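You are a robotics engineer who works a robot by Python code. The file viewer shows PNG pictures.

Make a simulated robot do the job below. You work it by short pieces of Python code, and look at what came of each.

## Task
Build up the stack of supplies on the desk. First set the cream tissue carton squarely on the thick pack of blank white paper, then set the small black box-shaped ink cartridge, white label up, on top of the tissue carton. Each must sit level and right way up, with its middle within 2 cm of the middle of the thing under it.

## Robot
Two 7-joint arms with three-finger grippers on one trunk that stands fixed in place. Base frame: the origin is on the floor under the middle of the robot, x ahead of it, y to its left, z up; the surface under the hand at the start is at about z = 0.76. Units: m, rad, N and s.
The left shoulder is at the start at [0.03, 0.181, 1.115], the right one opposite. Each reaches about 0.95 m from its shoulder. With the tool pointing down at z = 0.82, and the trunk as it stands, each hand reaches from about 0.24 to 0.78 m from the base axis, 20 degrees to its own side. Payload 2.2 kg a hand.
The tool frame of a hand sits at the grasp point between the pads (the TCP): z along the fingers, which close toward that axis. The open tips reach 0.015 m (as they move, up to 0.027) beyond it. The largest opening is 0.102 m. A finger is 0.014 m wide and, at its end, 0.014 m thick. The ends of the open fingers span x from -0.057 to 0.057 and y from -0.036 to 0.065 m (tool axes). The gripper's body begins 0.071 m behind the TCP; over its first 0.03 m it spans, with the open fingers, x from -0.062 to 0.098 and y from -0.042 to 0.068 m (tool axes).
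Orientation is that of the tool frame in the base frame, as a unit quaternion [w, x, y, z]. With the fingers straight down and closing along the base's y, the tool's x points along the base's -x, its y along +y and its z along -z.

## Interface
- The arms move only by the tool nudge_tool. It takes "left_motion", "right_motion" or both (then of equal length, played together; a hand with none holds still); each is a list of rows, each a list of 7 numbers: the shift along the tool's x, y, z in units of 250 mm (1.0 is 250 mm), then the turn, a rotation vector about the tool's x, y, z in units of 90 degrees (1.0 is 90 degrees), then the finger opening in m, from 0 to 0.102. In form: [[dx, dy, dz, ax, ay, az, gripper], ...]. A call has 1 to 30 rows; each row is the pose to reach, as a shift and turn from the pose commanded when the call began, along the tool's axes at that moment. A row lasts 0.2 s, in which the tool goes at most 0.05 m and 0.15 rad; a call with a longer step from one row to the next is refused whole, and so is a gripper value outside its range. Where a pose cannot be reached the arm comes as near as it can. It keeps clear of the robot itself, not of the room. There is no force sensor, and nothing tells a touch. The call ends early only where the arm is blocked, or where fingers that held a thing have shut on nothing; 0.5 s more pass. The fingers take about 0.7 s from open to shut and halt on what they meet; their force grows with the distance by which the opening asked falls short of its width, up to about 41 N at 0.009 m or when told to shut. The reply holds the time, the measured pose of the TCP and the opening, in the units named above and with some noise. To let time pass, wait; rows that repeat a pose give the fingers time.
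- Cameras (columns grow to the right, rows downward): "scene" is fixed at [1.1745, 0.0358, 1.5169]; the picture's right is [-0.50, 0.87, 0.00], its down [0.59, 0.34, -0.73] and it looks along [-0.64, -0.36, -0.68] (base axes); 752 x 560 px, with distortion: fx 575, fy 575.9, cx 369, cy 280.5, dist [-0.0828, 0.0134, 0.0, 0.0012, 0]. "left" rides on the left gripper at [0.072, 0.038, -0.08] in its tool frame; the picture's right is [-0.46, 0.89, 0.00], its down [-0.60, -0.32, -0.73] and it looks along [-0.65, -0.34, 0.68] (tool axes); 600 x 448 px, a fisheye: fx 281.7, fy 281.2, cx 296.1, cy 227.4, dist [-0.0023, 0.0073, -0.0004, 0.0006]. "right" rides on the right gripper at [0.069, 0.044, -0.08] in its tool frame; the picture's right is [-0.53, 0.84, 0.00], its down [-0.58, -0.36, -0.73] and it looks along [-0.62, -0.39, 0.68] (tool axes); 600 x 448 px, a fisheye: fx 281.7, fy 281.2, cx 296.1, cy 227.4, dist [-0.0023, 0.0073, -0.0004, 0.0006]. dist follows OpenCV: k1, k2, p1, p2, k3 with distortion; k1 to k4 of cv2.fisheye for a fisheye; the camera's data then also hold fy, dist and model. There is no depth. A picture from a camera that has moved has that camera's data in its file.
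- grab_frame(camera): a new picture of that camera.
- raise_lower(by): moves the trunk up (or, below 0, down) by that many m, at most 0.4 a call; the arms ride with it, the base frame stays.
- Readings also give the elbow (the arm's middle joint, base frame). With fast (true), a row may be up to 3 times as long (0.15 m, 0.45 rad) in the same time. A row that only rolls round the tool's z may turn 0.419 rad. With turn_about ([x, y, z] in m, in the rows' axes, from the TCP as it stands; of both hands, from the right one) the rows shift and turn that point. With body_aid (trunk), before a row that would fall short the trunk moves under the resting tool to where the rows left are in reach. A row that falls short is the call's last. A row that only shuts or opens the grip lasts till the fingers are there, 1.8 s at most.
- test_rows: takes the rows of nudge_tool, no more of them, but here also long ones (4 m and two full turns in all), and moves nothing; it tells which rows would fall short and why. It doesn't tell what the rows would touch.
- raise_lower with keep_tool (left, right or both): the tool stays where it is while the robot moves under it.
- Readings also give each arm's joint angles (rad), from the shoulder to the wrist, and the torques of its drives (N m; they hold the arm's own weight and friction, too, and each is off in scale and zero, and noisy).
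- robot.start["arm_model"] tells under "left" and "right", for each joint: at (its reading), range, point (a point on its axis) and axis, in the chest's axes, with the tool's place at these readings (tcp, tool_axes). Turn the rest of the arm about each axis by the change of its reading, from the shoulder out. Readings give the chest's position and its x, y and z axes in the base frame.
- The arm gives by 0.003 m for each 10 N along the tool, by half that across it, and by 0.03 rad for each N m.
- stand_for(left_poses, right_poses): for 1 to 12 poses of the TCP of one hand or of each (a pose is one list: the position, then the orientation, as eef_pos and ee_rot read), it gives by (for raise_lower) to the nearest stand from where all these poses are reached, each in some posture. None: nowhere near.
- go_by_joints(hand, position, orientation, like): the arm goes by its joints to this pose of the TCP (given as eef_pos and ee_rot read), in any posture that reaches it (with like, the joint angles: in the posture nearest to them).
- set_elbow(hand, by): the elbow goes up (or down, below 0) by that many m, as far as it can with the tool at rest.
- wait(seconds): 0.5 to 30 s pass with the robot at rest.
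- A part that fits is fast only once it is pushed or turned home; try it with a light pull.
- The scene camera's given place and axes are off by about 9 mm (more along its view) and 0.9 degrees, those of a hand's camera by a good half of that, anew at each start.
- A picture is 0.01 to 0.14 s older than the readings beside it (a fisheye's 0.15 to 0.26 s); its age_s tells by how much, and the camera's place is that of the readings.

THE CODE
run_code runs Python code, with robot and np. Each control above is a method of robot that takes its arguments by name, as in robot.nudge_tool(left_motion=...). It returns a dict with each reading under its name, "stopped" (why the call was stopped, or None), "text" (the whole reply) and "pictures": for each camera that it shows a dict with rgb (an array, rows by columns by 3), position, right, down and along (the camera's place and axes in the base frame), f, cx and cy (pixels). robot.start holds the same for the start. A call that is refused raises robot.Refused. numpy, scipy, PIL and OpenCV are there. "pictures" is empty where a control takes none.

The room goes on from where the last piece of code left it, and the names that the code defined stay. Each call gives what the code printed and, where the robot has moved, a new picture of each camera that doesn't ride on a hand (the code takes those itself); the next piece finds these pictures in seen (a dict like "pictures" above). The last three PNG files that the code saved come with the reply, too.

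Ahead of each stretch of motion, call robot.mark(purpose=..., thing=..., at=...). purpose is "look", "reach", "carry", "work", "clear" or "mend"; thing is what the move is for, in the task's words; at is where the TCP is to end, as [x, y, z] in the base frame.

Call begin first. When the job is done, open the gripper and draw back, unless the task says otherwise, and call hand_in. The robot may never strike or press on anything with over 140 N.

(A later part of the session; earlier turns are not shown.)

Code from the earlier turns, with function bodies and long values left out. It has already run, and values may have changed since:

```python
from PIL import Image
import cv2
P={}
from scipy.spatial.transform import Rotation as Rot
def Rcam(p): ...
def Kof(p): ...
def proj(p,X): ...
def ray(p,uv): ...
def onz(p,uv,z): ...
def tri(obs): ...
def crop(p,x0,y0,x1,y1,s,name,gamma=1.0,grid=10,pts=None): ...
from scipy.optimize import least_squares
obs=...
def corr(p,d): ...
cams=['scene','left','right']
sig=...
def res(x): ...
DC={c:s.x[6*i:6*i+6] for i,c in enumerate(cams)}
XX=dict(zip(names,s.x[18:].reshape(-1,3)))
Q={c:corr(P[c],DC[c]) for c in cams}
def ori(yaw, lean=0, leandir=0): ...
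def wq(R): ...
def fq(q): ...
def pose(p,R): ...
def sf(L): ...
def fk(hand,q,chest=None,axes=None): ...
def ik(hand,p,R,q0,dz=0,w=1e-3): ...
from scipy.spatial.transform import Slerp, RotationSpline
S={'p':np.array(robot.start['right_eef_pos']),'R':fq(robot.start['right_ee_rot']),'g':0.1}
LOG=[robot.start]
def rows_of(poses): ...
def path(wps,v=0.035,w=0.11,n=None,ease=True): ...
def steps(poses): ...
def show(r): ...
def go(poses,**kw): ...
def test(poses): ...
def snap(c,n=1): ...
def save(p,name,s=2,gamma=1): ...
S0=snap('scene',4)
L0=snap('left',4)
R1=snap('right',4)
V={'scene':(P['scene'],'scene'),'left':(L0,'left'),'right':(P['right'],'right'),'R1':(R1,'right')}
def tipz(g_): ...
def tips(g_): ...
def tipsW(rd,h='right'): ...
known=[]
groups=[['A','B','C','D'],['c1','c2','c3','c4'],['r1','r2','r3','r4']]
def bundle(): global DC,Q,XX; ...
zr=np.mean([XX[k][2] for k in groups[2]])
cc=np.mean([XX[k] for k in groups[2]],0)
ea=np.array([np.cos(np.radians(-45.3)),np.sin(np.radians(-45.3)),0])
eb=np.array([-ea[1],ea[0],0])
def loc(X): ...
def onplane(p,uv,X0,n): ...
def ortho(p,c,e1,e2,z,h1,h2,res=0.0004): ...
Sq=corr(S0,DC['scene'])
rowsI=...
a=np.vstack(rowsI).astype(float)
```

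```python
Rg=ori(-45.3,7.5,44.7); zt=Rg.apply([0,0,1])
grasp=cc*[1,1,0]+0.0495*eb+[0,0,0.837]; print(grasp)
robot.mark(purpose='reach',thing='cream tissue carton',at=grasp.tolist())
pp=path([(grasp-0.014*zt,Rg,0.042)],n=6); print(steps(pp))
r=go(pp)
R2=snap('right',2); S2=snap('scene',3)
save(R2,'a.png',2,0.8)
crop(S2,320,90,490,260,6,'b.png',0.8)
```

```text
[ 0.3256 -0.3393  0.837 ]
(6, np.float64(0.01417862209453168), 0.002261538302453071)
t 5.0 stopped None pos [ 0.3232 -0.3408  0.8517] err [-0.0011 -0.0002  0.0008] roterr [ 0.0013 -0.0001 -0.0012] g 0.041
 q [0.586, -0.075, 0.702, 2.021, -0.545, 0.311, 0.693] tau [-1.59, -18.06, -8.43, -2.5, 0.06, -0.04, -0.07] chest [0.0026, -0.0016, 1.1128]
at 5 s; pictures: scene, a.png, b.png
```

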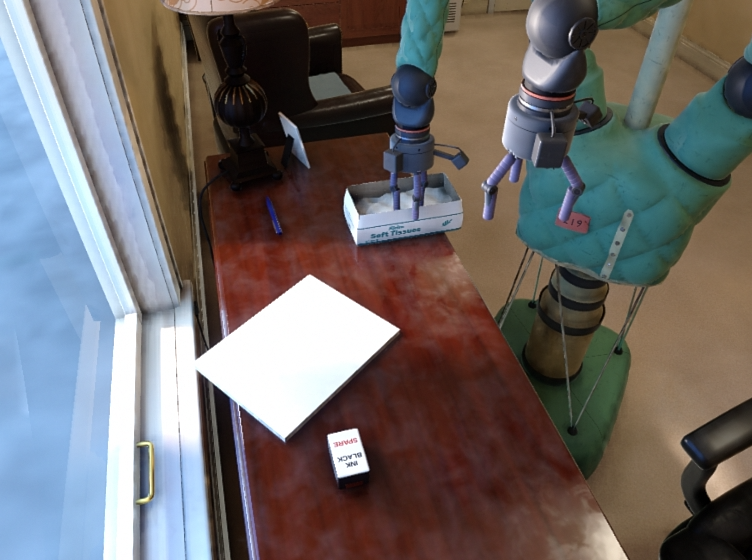

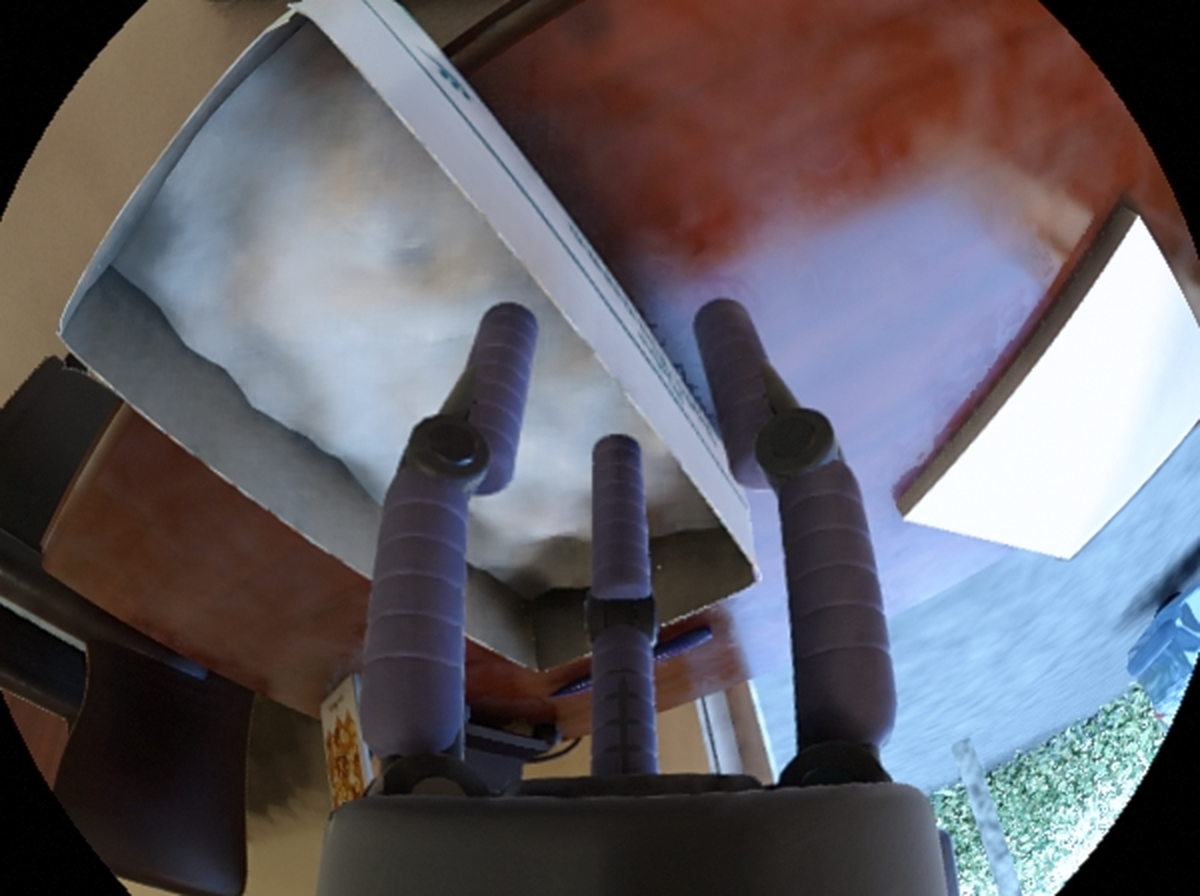

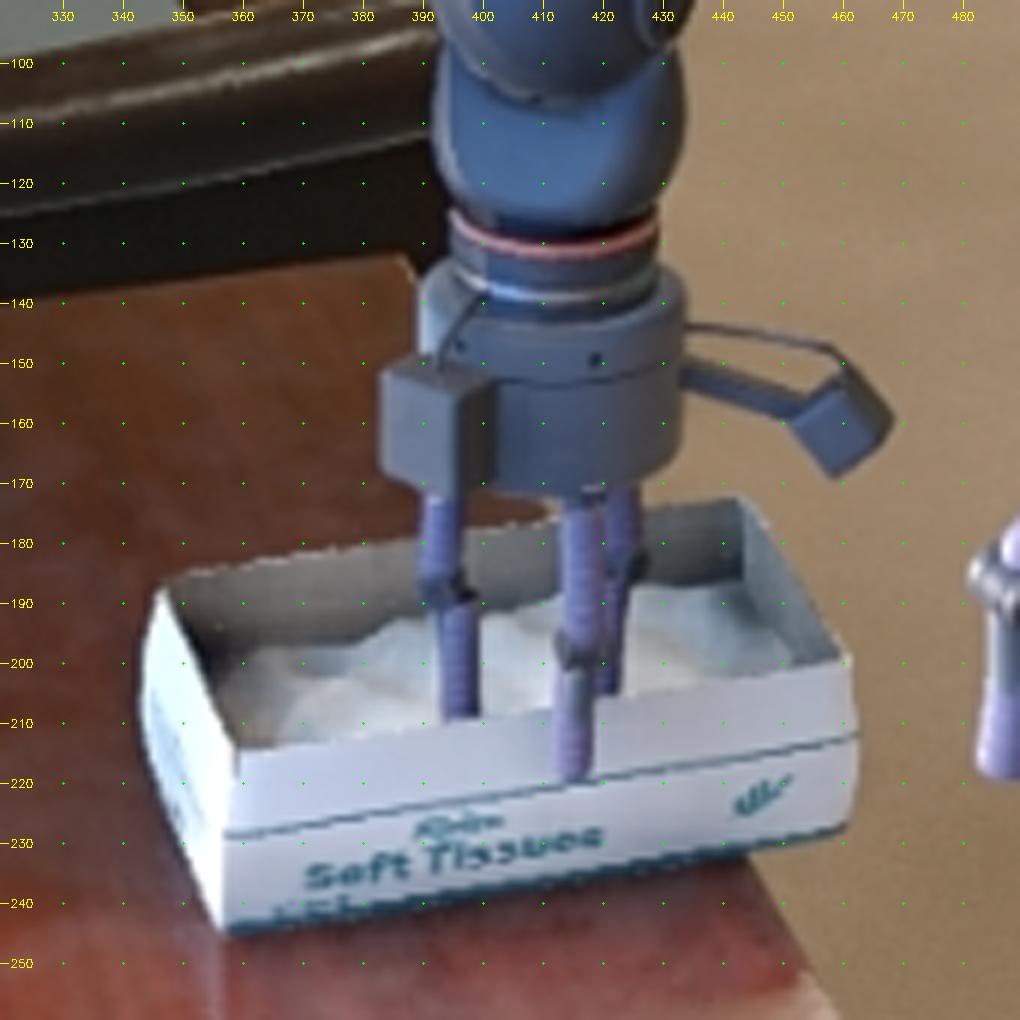

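```python
q2=corr(R2,DC['right'])
print([ (k,np.round(proj(q2,XX[k])[0]*2)) for k in ('r1','r2','r3','r4','A','B','D')])
bias=np.array([0.001,0.0002,-0.0006])
pp=path([(grasp+bias,Rg,0.03)],n=3)
r=go(pp)
if not r['stopped'] and r['right_eef_pos'][2]-grasp[2]<0.0015:
    r=go([(grasp+bias,Rg,w_) for w_ in (0.02,0.012,0.0)])
R3=snap('right',3); S3=snap('scene',3)
save(R3,'a.png',2,0.8)
crop(S3,320,90,490,260,6,'b.png',0.8)
```

```text
[('r1', array([761., 580.])), ('r2', array([540., 672.])), ('r3', array([ 55., 334.])), ('r4', array([293.,   4.])), ('A', array([901., 518.])), ('B', array([1139.,  210.])), ('D', array([1069.,  558.]))]
t 6.0 stopped None pos [ 0.3263 -0.3372  0.8379] err [-0.0003  0.0019  0.0015] roterr [ 0.0042  0.0012 -0.0055] g 0.0279
 q [0.59, -0.052, 0.744, 1.984, -0.583, 0.288, 0.733] tau [-2.49, -18.59, -8.46, -2.0, 0.09, -0.01, -0.03] chest [0.0027, -0.0017, 1.1127]
t 7.6 stopped None pos [ 0.3257 -0.3393  0.84  ] err [-0.0009 -0.0002  0.0036] roterr [-0.0179  0.0211 -0.003 ] g 0.0068
 q [0.572, -0.07, 0.764, 1.965, -0.63, 0.326, 0.791] tau [-2.1, -16.21, -7.55, -2.78, 0.14, -0.61, -0.07] chest [0.0019, -0.0001, 1.1129]
at 8 s; pictures: scene, a.png, b.png
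```

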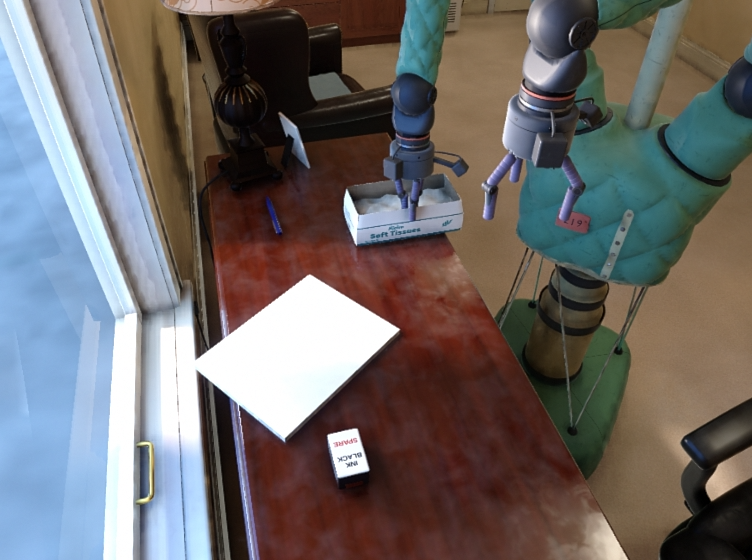

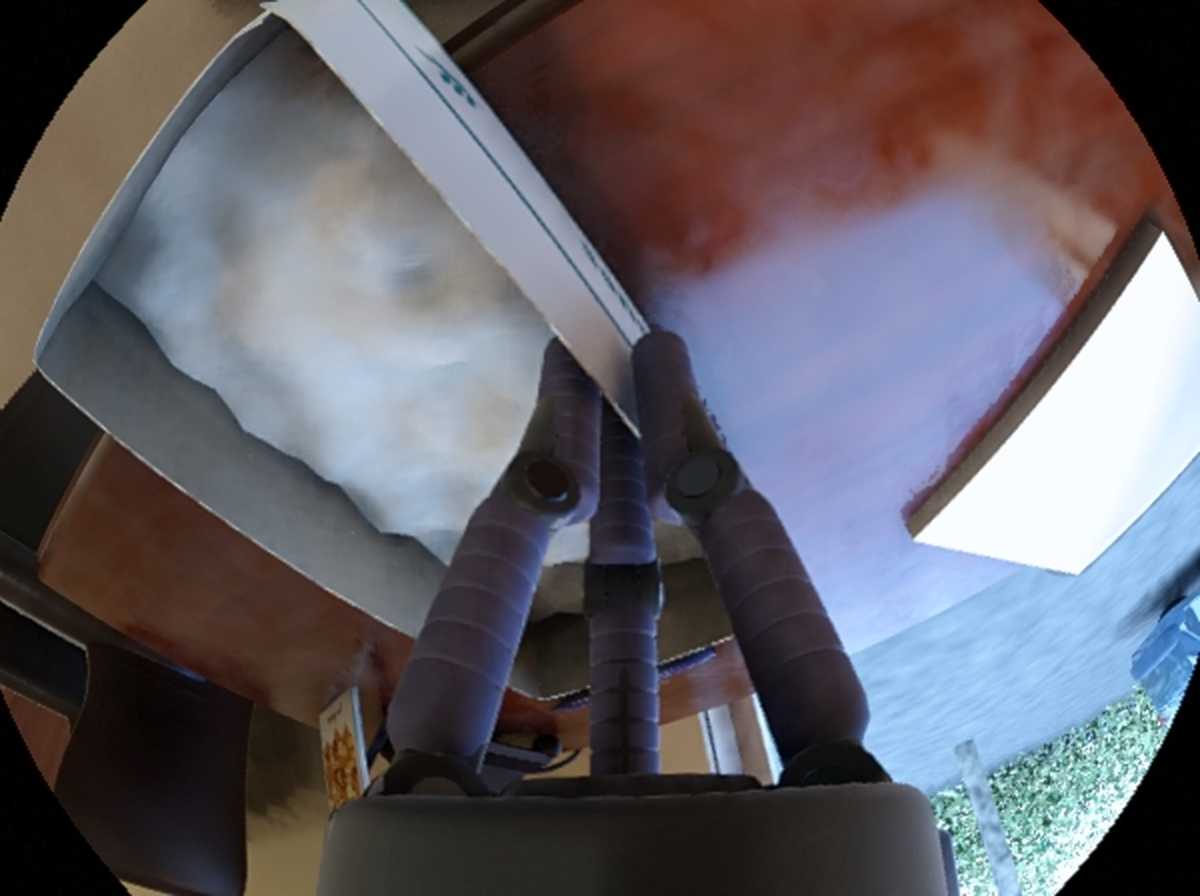

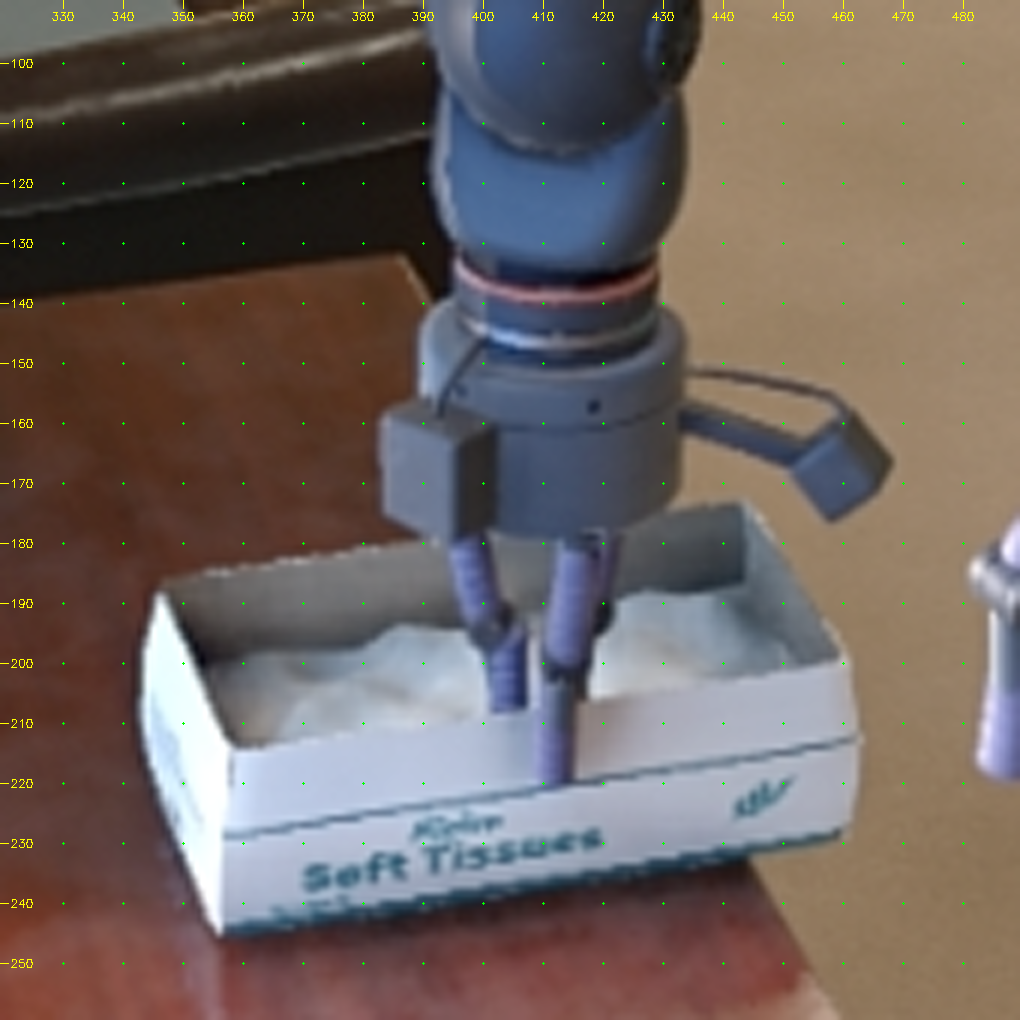

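```python
pc=np.mean([XX[k] for k in 'ABCD'],0); pyaw=-9.7
pa=np.array([np.cos(np.radians(pyaw)),np.sin(np.radians(pyaw)),0]); pb=np.array([-pa[1],pa[0],0])
place=pc*[1,1,0]+0.0495*pb+[0,0,0.85]; print(pc,place)
robot.mark(purpose='carry',thing='cream tissue carton',at=place.tolist())
pp=path([(grasp+[0.003,0,0.025],ori(-45.3,5,44.7),0),(grasp+[0.02,0,0.06],ori(-44,4,46),0)],n=5)
r=go(pp)
R4=snap('right',3); S4=snap('scene',3); L4=snap('left',2)
save(R4,'a.png',2,0.8)
crop(S4,315,70,485,250,6,'b.png',0.8)
```

```text
[ 0.6914 -0.361   0.7702] [ 0.6997 -0.3122  0.85  ]
t 9.1 stopped None pos [ 0.3464 -0.3396  0.8979] err [ 0.0008 -0.0003  0.0009] roterr [ 0.0006 -0.002  -0.0054] g 0.0052
 q [0.469, -0.126, 0.651, 1.988, -0.524, 0.499, 0.74] tau [-2.32, -18.32, -9.65, -3.83, 0.07, 0.0, -0.12] chest [0.0036, -0.0022, 1.1129]
at 9 s; pictures: scene, a.png, b.png
```

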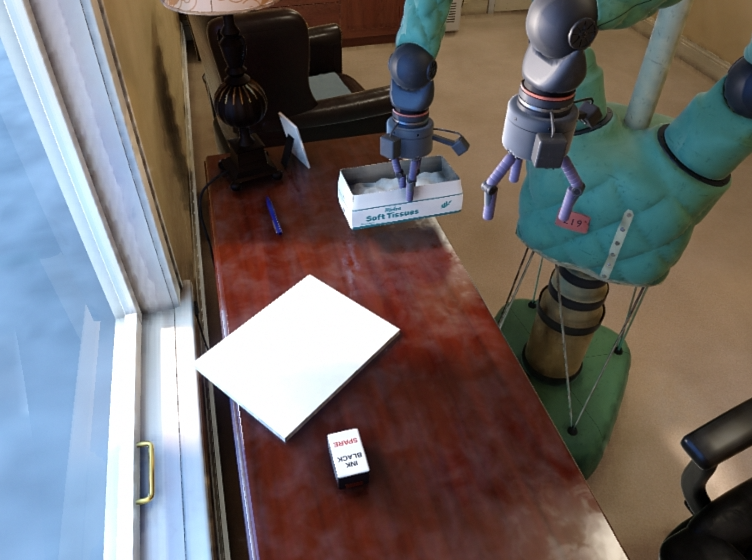

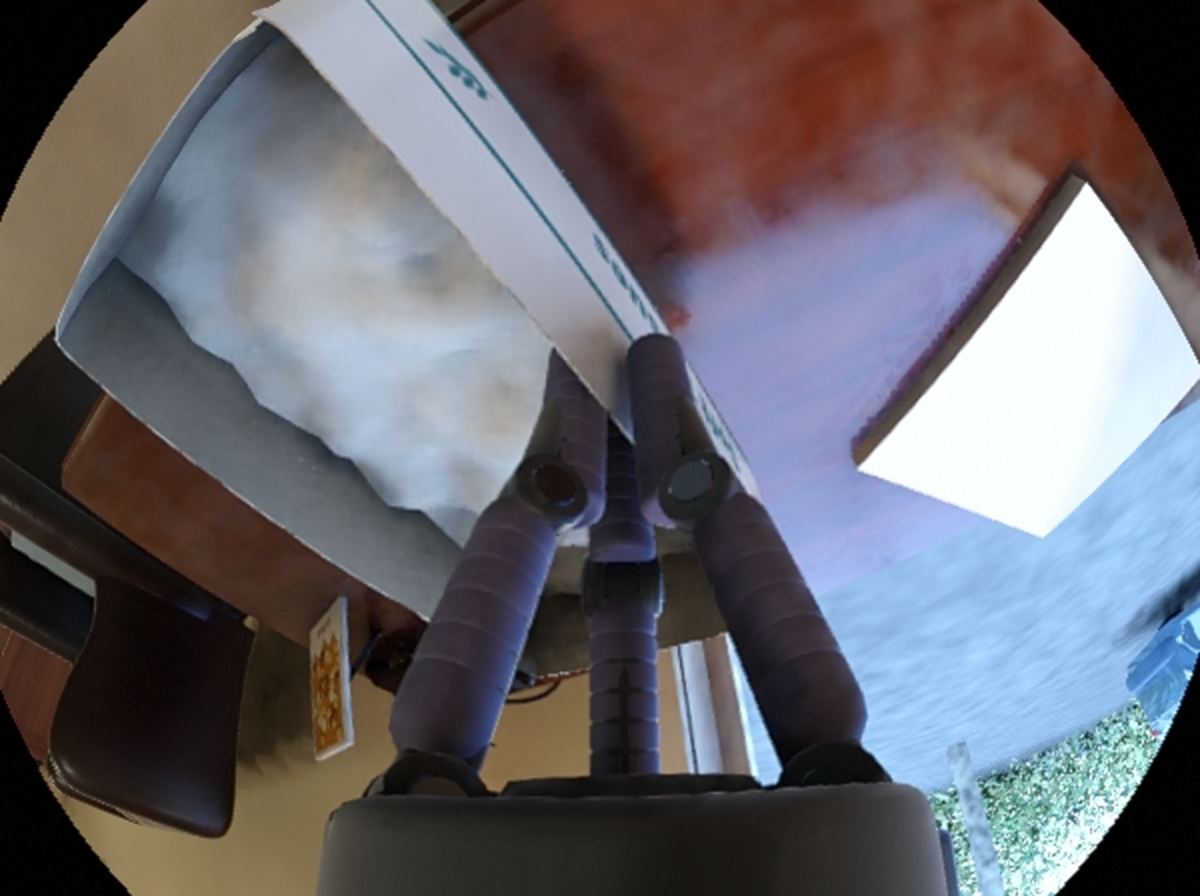

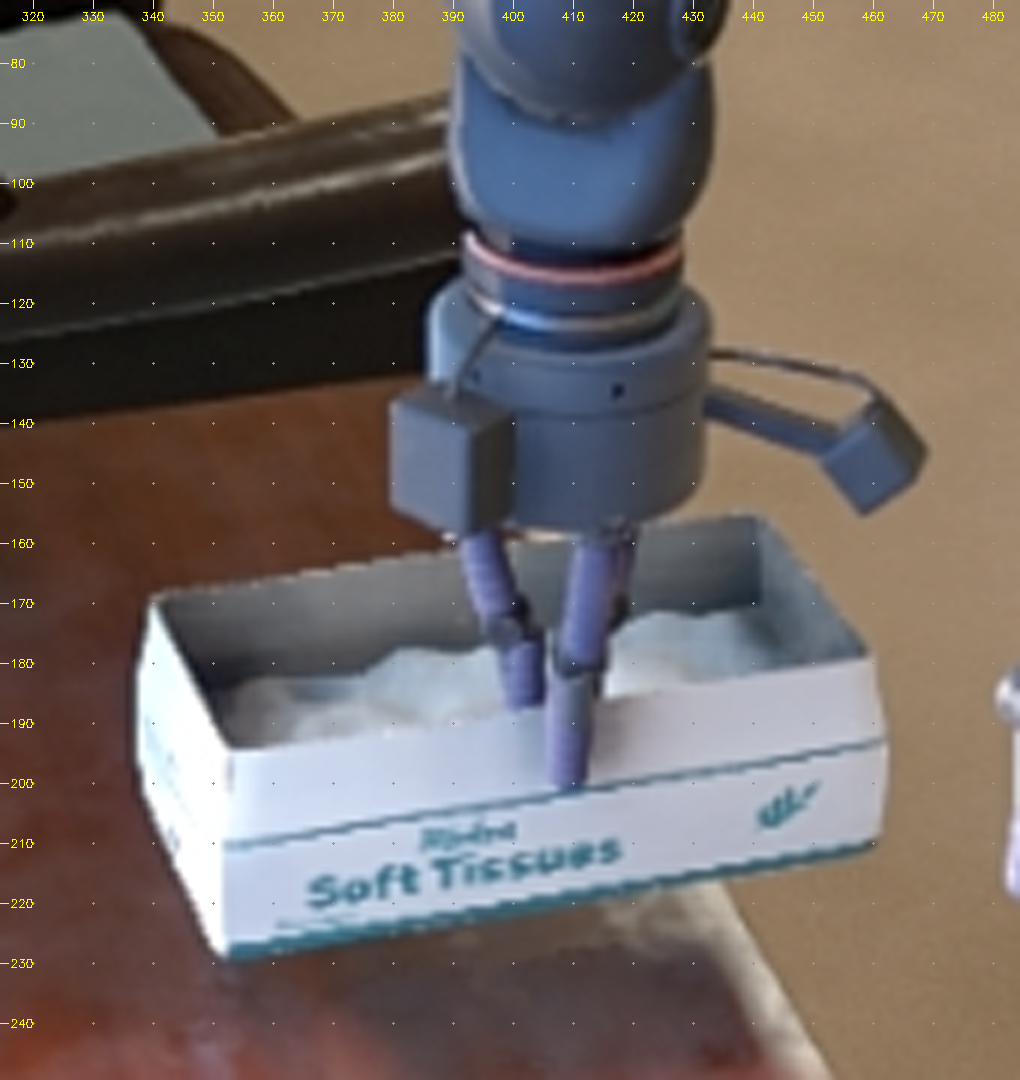

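```python
# carton model in its own frame: origin bottom centre
Rc0=Rot.from_euler('z',-45.3,degrees=True); oc0=cc*[1,1,0]+[0,0,0.7595]
CM={k:Rc0.inv().apply(XX[k]-oc0) for k in ('r1','r2','r3','r4','l1')}
CM['l4']=Rc0.inv().apply(onz(Q['scene'],(462.5,212.2),0.8021)-oc0)
CM['b1']=Rc0.inv().apply(onz(Q['scene'],(356.5,245.7),0.7595)-oc0)
CM['b4']=Rc0.inv().apply(onz(Q['scene'],(460.5,228),0.7595)-oc0)
print(CM)
def fitpose(M,O,o0,R0_):
    def f(x):
        R=Rot.from_rotvec(x[3:])*R0_
        return np.concatenate([(proj(p,x[:3]+R.apply(M[k]))[0]-uv)/sg for p,k,uv,sg in O])
    s=least_squares(f,np.r_[o0,0,0,0]); print('res',np.round(s.fun,1))
    return s.x[:3],Rot.from_rotvec(s.x[3:])*R0_
q4=corr(R4,DC['right']); sc=Q['scene']
O=[(sc,'r1',(352,194.3),.7),(sc,'r2',(339.5,168),1),(sc,'r3',(441,155),.7),(sc,'r4',(459.5,178.3),.7),(sc,'l1',(351.5,210.8),.7),(sc,'b1',(351.5,229.7),.7),(sc,'l4',(462.3,193),.7),(sc,'b4',(460.7,211),.7),(q4,'r4',(127,6),1.5),(q4,'r3',(26.5,169),1.5)]
o,Rc=fitpose(CM,O,oc0+[0.02,0,0.06],Rc0)
print(o,Rc.as_euler('ZYX',degrees=True))
pt,Rt=np.array(r['right_eef_pos']),fq(r['right_ee_rot'])
inh_o=Rt.inv().apply(o-pt); inh_R=Rt.inv()*Rc
Rp=Rot.from_euler('z',pyaw,degrees=True)*inh_R.inv(); place=pc-Rp.apply(inh_o)
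print(place,Rp.as_matrix())
pp=path([((S['p']+place)/2*[1,1,0]+[0,0,0.915],Slerp([0,1],Rot.concatenate([S['R'],Rp]))(0.55),0),(place+[0,0,0.028],Rp,0)],v=0.035)
test(pp)
```

```text
{'r1': array([0.1057, 0.0505, 0.0738]), 'r2': array([ 0.1073, -0.0506,  0.0737]), 'r3': array([-0.1067, -0.0511,  0.0738]), 'r4': array([-0.1063,  0.0512,  0.0738]), 'l1': array([0.1109, 0.055 , 0.0426]), 'l4': array([-0.1134,  0.0551,  0.0426]), 'b1': array([0.1122, 0.0553, 0.    ]), 'b4': array([-0.1147,  0.0539,  0.    ])}
res [ 1.3  0.4  0.1  1.3 -1.3 -0.6 -0.7  0.  -0.3 -0.5 -0.1 -0.6 -0.7 -0.5
 -0.5 -0.7  0.3 -0.2 -0.5 -0.9]
[ 0.314  -0.372   0.8161] [-44.6507   0.0604   4.0582]
[ 0.7003 -0.3103  0.8485] [[-0.9867  0.1624  0.0018]
 [ 0.1624  0.9867  0.0006]
 [-0.0017  0.0008 -1.    ]]
(14, np.float64(0.03442124844211121), 0.0641848210958892)
every row is in reach
at 9 s; pictures: scene
```

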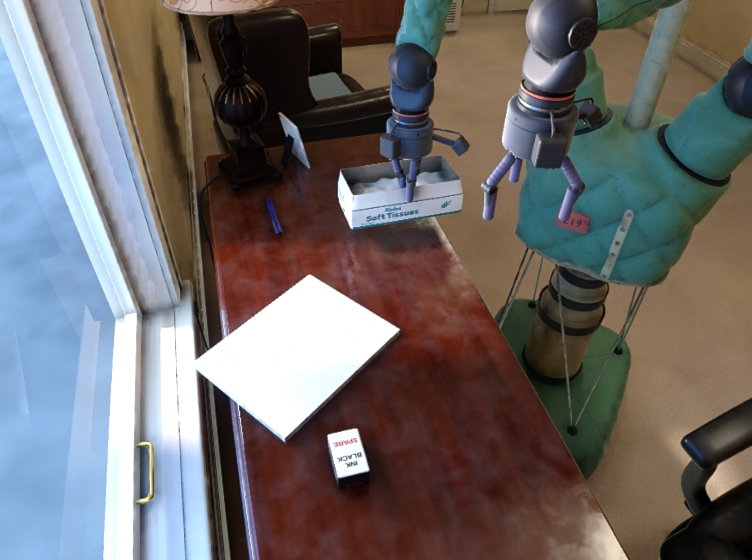

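```python
robot.mark(purpose='carry',thing='cream tissue carton',at=place.tolist())
r=go(pp)
R5=snap('right',3); S5=snap('scene',3); L5=snap('left',3)
pt,Rt=np.array(r['right_eef_pos']),fq(r['right_ee_rot'])
o=pt+Rt.apply(inh_o); Rc=Rt*inh_R; print(o,Rc.as_euler('ZYX',degrees=True))
W=np.array([o+Rc.apply(CM[k]) for k in CM])
save(R5,'a.png',2,0.8)
crop(S5,185,200,410,450,5,'b.png',1.3,pts=proj(sc,W))
crop(L5,90,110,330,290,5,'c.png',0.9,pts=proj(corr(L5,DC['left']),W))
```

```text
t 12.2 stopped None pos [ 0.7    -0.3098  0.8774] err [-0.0003  0.0005  0.0009] roterr [-0.0045  0.0021 -0.0051] g 0.0001
 q [0.178, 0.99, 0.188, 0.794, -0.386, 1.133, 0.148] tau [-9.05, -37.38, -12.4, -6.81, -0.04, 0.11, -0.01] chest [0.0033, -0.0016, 1.1135]
[ 0.6907 -0.3608  0.7993] [-9.993   0.0747 -0.2768]
at 12 s; pictures: scene, a.png, b.png, c.png
```

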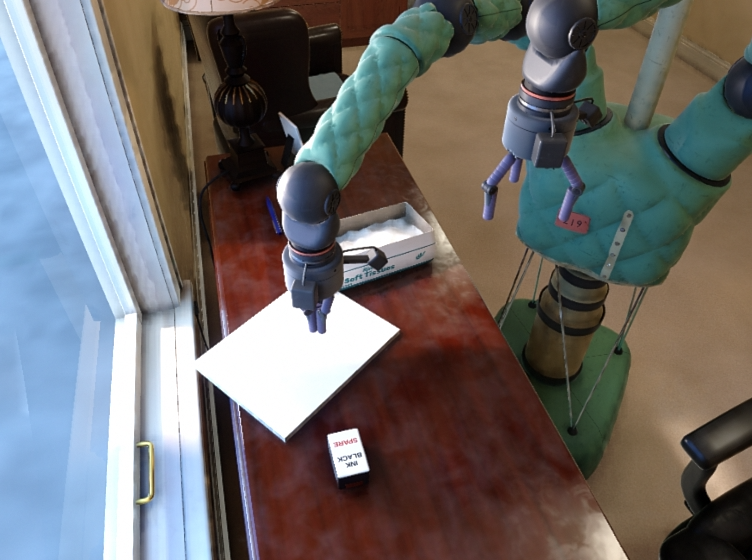

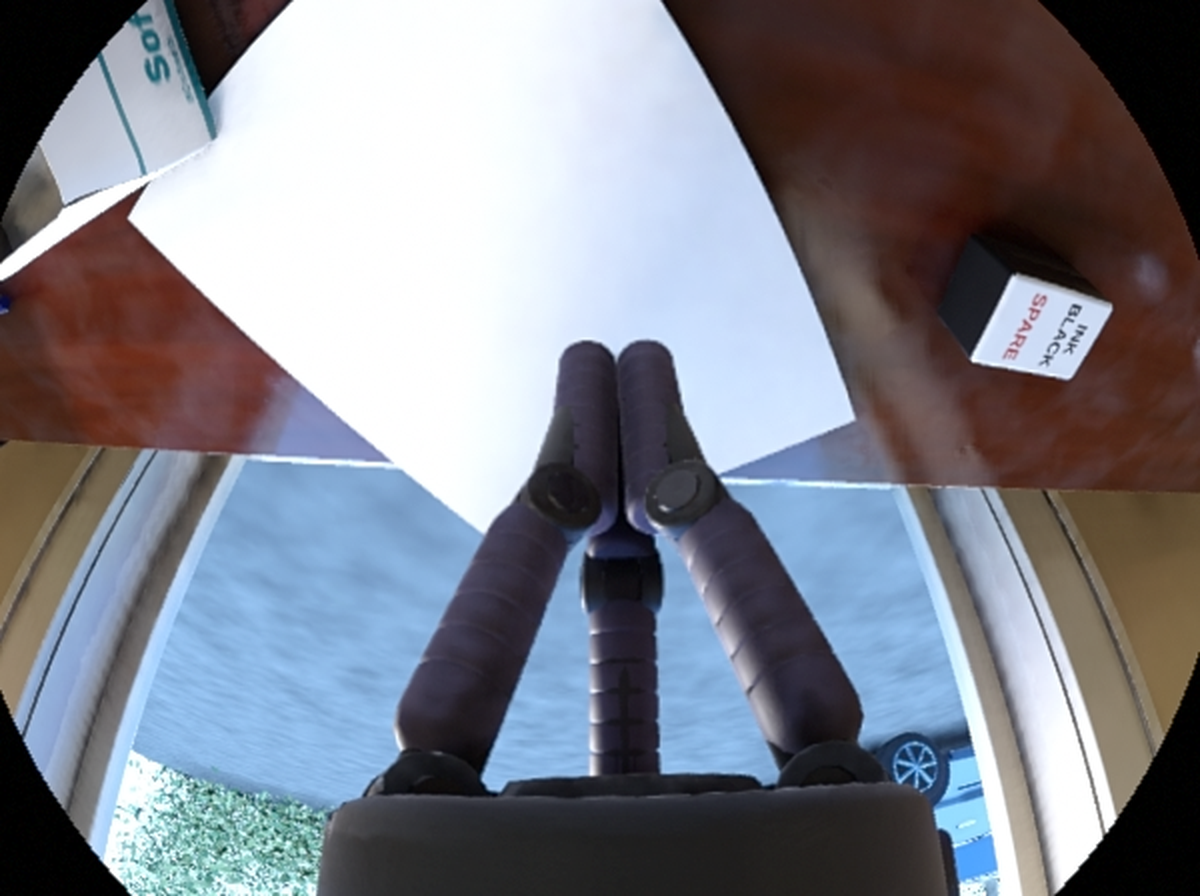

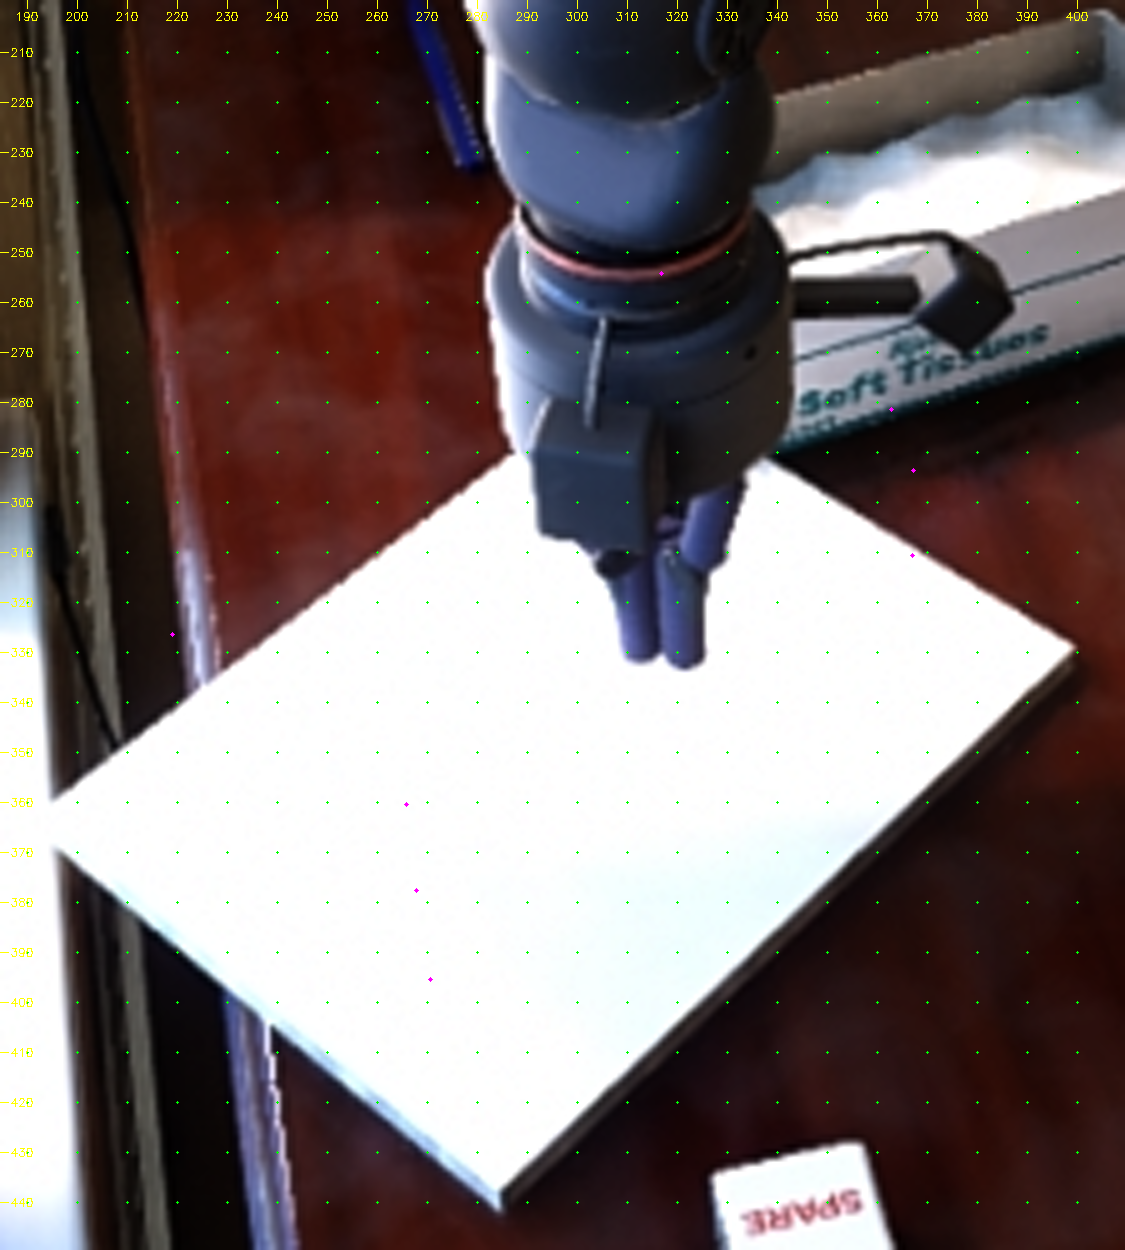

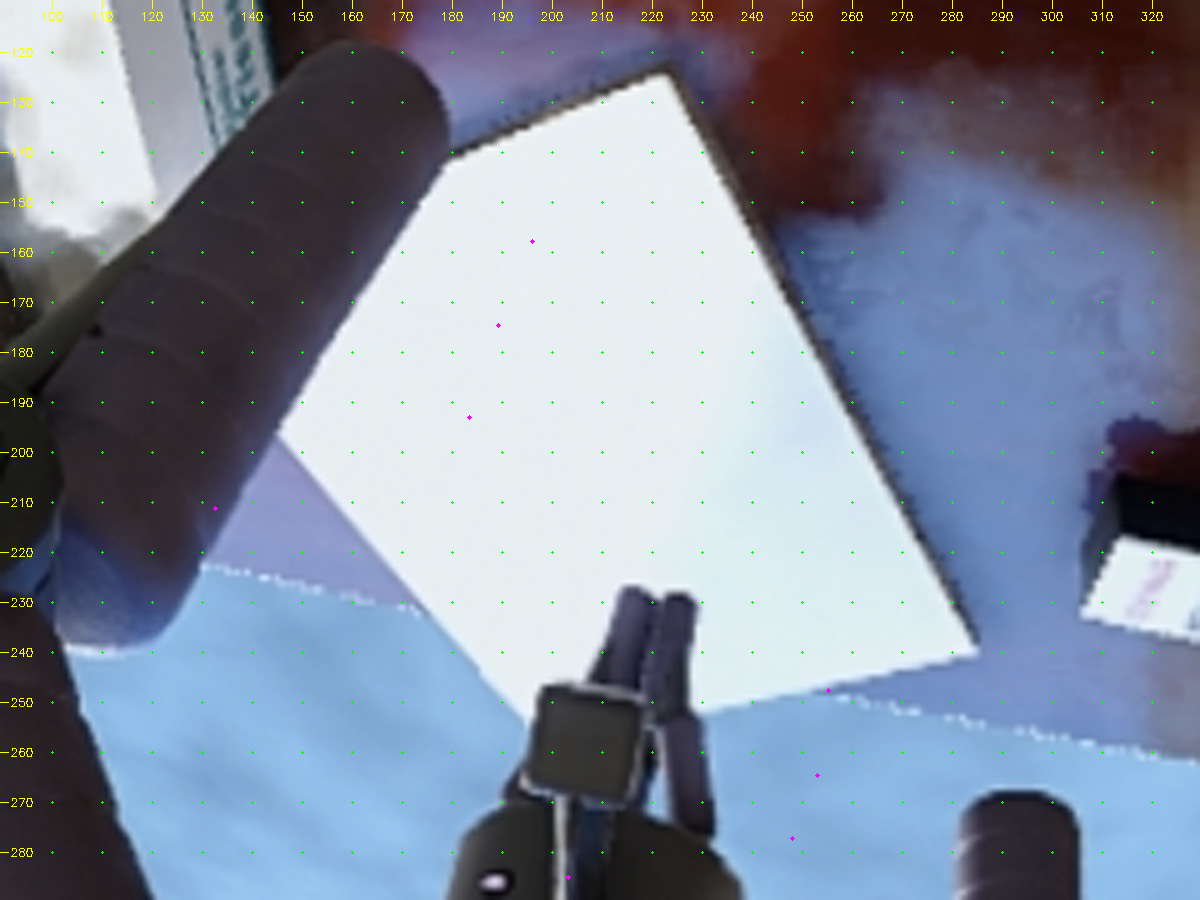

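```python
print(r['text']); print([x[2] for x in pp])
crop(S5,320,185,450,305,9,'a.png',0.9)
crop(L5,30,0,190,200,6,'b.png',0.9)
crop(R5,0,0,140,160,7,'c.png',1.2)
```

```text
t: 12.2
left_eef_pos: [0.5287, -0.0841, 1.0796]
left_ee_rot: [-0.002, -0.001, 1.0, 0.001]
left_gripper_width: 0.1001
left_joint angles: [-0.569, 0.627, 0.213, 1.299, -0.314, 1.213, 0.71]
left_joint torques: [-4.53, -20.1, -15.58, -7.96, 0.05, 0.04, 0.16]
left_elbow: [0.2587, 0.1293, 1.3993]
right_eef_pos: [0.7, -0.3098, 0.8774]
right_ee_rot: [0.0, 0.084, 0.996, -0.002]
right_gripper_width: 0.0001
right_joint angles: [0.178, 0.99, 0.188, 0.794, -0.386, 1.133, 0.148]
right_joint torques: [-9.05, -37.38, -12.4, -6.81, -0.04, 0.11, -0.01]
right_elbow: [0.3665, -0.286, 1.2252]
right joints allow a turn about the tool's z of: [2.793, -3.142]
trunk travel left (down, up): [-0.199, 0.341]
chest position: [0.0033, -0.0016, 1.1135]
chest axes: [[1.0, 0.0, -0.004], [0.0, 1.0, 0.0012], [0.004, -0.0012, 1.0]]
[0.0, 0.0, 0.0, 0.0, 0.0, 0.0, 0.0, 0.0, 0.0, 0.0, 0.0, 0.0, 0.0, 0.0]
at 12 s; pictures: a.png, b.png, c.png
```

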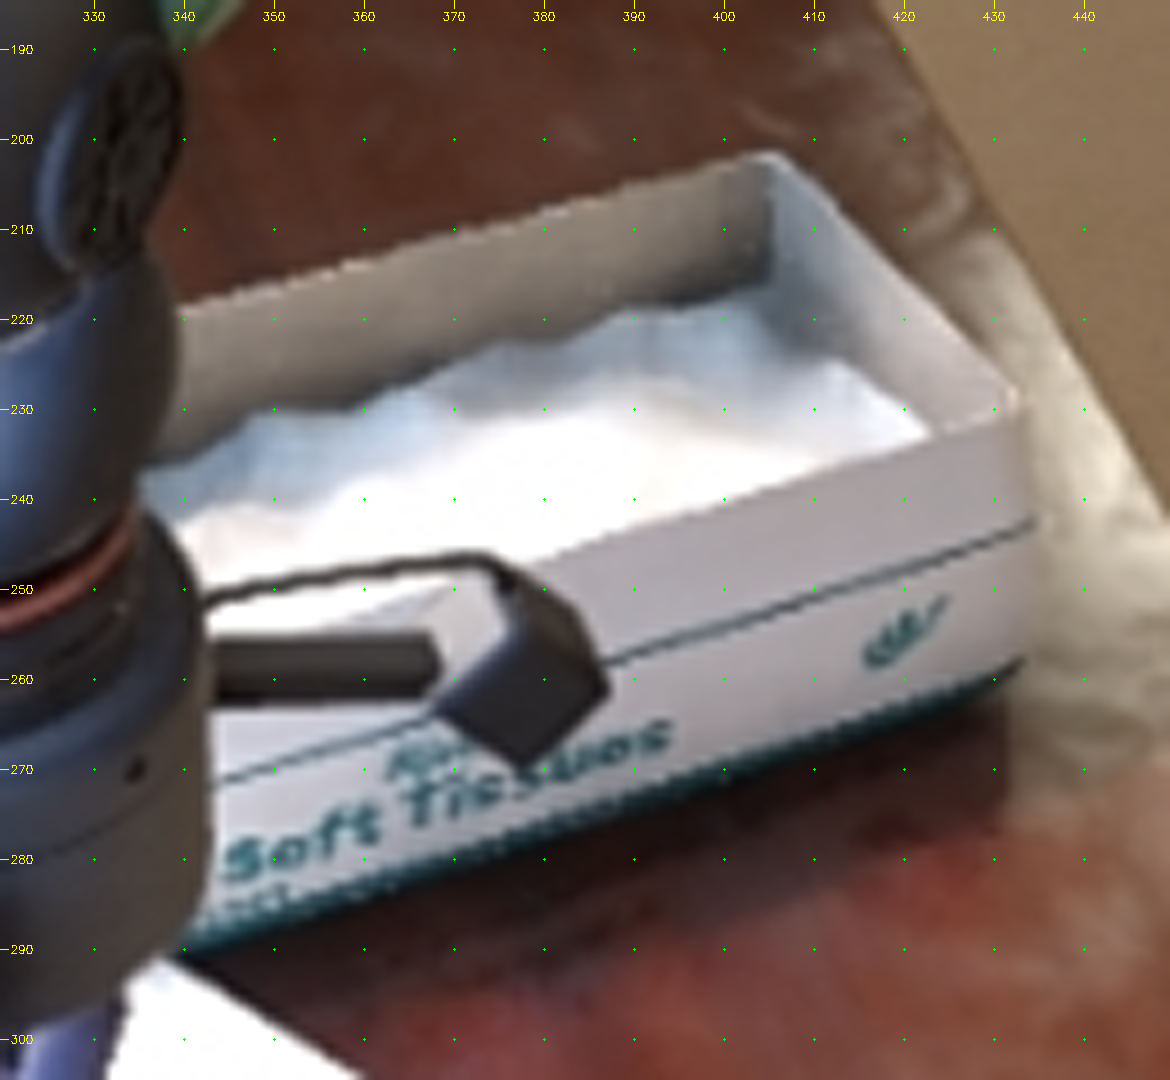

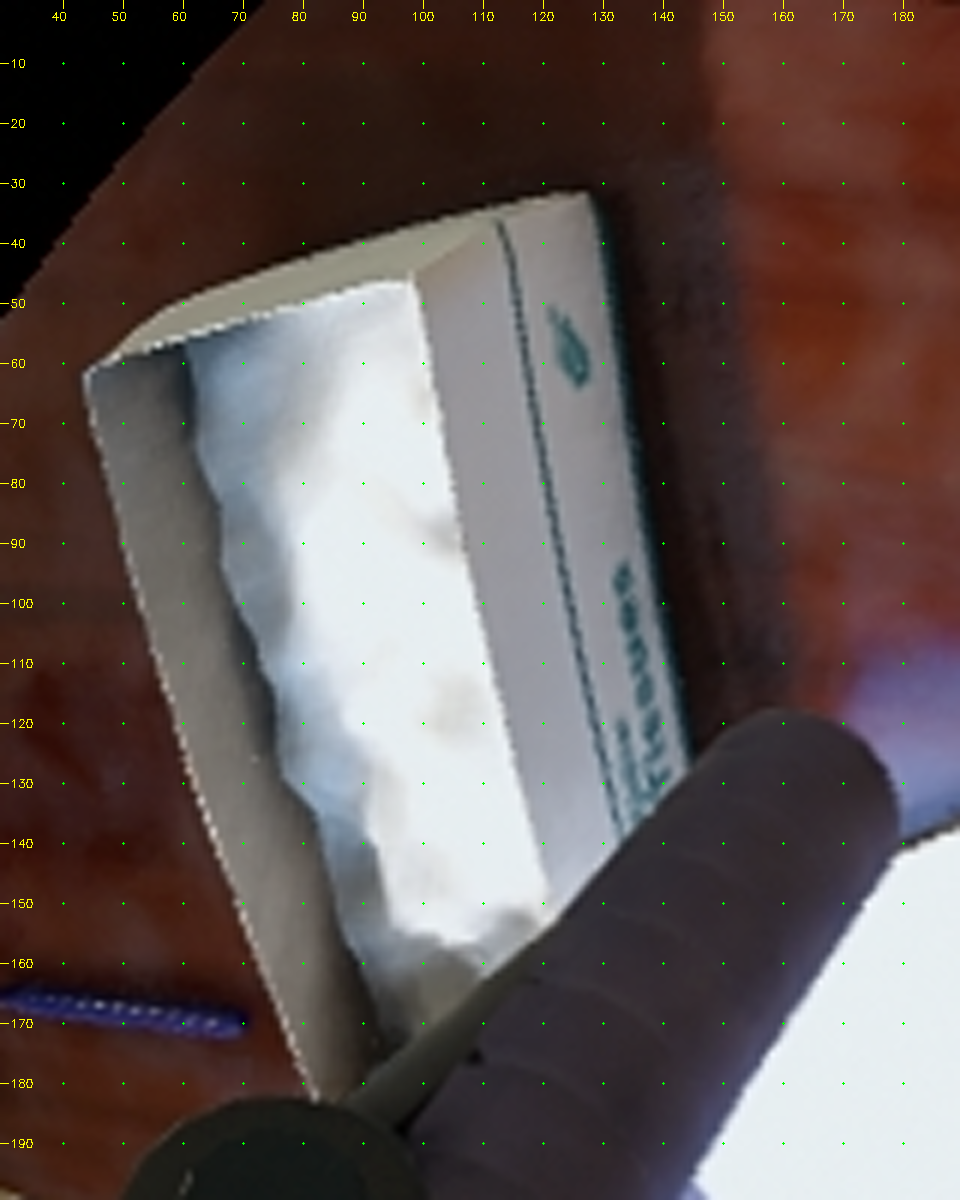

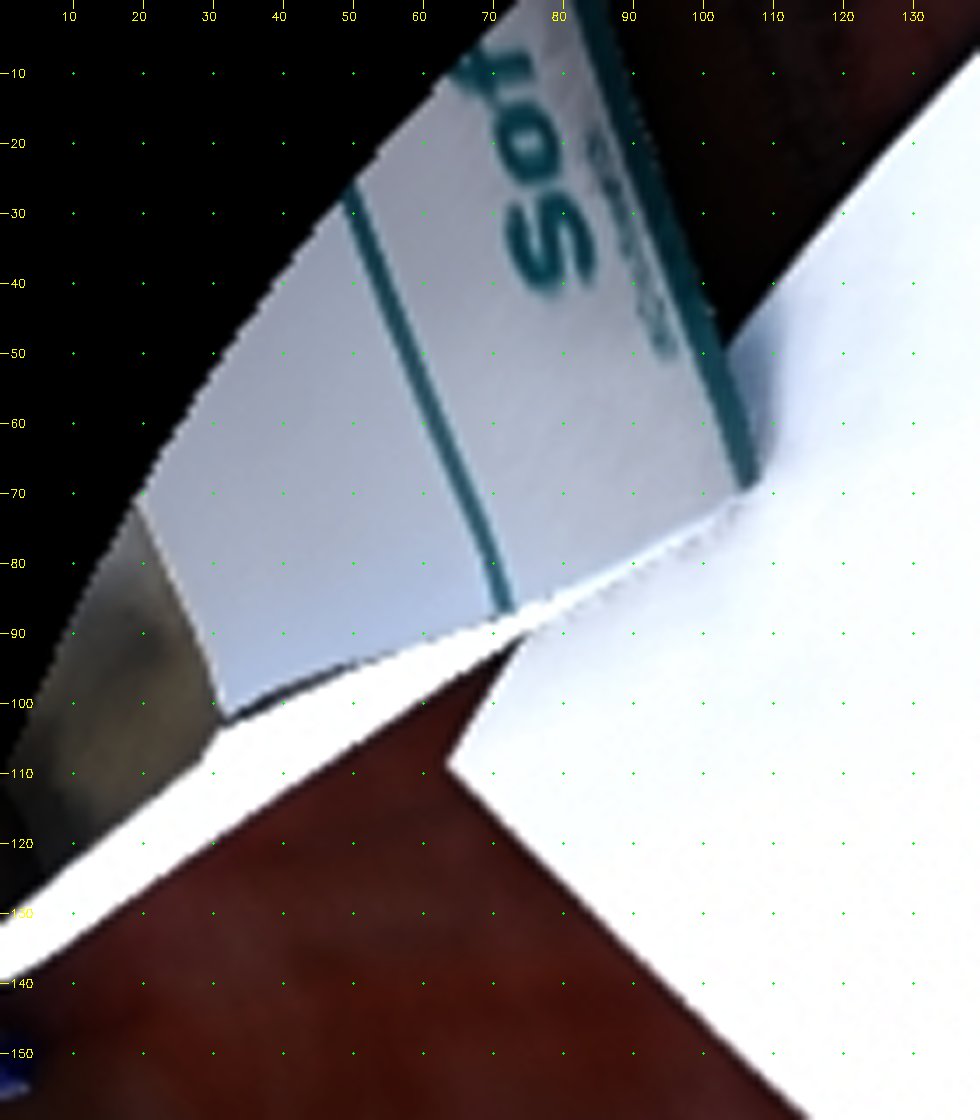

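```python
q5=corr(R5,DC['right']); l5=corr(L5,DC['left'])
O=[(sc,'r3',(405.3,201.5),.7),(sc,'r4',(432.8,229.5),.7),(sc,'l4',(434.5,242.5),.7),(sc,'b4',(433.3,258.8),.7),
(l5,'r3',(43.3,61.5),1),(l5,'r4',(99,45.5),1),(l5,'l4',(112.5,36),1),(l5,'b4',(129,31.5),1),
(q5,'r1',(31,103.5),2),(q5,'l1',(72,87),2),(q5,'b1',(108.5,68.5),2)]
o5,Rc5=fitpose(CM,O,np.array([0.44,-0.39,0.765]),Rc0)
print(o5,Rc5.as_euler('ZYX',degrees=True))
print('A',proj(q5,XX['A']),(63.3,109.3),'C',proj(q5,XX['C']),(427.5,209.5))
print([np.round(o5+Rc5.apply([a,b,0]),4) for a in (-.113,.113) for b in (-.056,.056)])
for x in pp: print(x[0], x[0]+x[1].apply(inh_o),(x[1]*inh_R).as_euler('ZYX',degrees=True))
crop(R3,250,140,380,290,6,'a.png',0.55); crop(R4,250,140,380,290,6,'b.png',0.55)
Image.fromarray(np.hstack([np.array(Image.open(n)) for n in ('a.png','b.png')])).save('a.png')
crop(R5,250,140,380,290,6,'b.png',0.55)
crop(R5,455,100,570,200,9,'c.png',0.6)
```

```text
res [-0.4 -0.2 -0.7 -0.1  0.5 -0.1 -0.7 -0.1  1.2  0.9  0.1  2.1  1.6  1.
  0.2 -0.3 -0.7 -1.7 -1.3 -1.3 -1.6 -1.1]
[ 0.4363 -0.3699  0.7639] [-32.3513  -1.5654   0.4013]
A [[ 58.0763 107.091 ]] (63.3, 109.3) C [[427.4312 208.509 ]] (427.5, 209.5)
[array([ 0.311 , -0.3568,  0.7604]), array([ 0.3709, -0.2621,  0.7612]), array([ 0.5018, -0.4777,  0.7666]), array([ 0.5617, -0.383 ,  0.7674])]
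[ 0.3505 -0.3389  0.8982] [ 0.3185 -0.372   0.8166] [-43.7711   0.0983   3.8886]
[ 0.3653 -0.3377  0.9016] [ 0.334  -0.372   0.8201] [-42.0686   0.0385   3.7005]
[ 0.3897 -0.3357  0.9062] [ 0.36   -0.3719  0.8249] [-39.2826  -0.0472   3.3892]
[ 0.4227 -0.333   0.9105] [ 0.3951 -0.3715  0.8297] [-35.6289  -0.1364   2.9754]
[ 0.4567 -0.3302  0.9133] [ 0.4314 -0.371   0.8328] [-31.9784  -0.199    2.5572]
[ 0.4907 -0.3275  0.9147] [ 0.4677 -0.3702  0.8345] [-28.4783  -0.2339   2.1533]
[ 0.5245 -0.3247  0.915 ] [ 0.5038 -0.3692  0.8351] [-25.1379  -0.2442   1.7665]
[ 0.5582 -0.3219  0.9132] [ 0.5399 -0.368   0.8336] [-21.9322  -0.2328   1.3954]
[ 0.5918 -0.3192  0.9083] [ 0.5758 -0.3666  0.8291] [-18.8416  -0.2022   1.0387]
[ 0.6253 -0.3164  0.9009] [ 0.6115 -0.365   0.8219] [-15.8751  -0.1548   0.6983]
[ 0.6575 -0.3138  0.8916] [ 0.6459 -0.3634  0.8129] [-13.1404  -0.0956   0.387 ]
[ 0.6813 -0.3118  0.8835] [ 0.6712 -0.3621  0.8051] [-11.199   -0.0445   0.1679]
[ 0.6955 -0.3107  0.8783] [ 0.6864 -0.3613  0.7999] [-10.0701  -0.0114   0.0414]
[ 0.7003 -0.3103  0.8765] [ 0.6914 -0.361   0.7982] [-9.7  0.   0. ]
at 12 s; pictures: a.png, b.png, c.png
```

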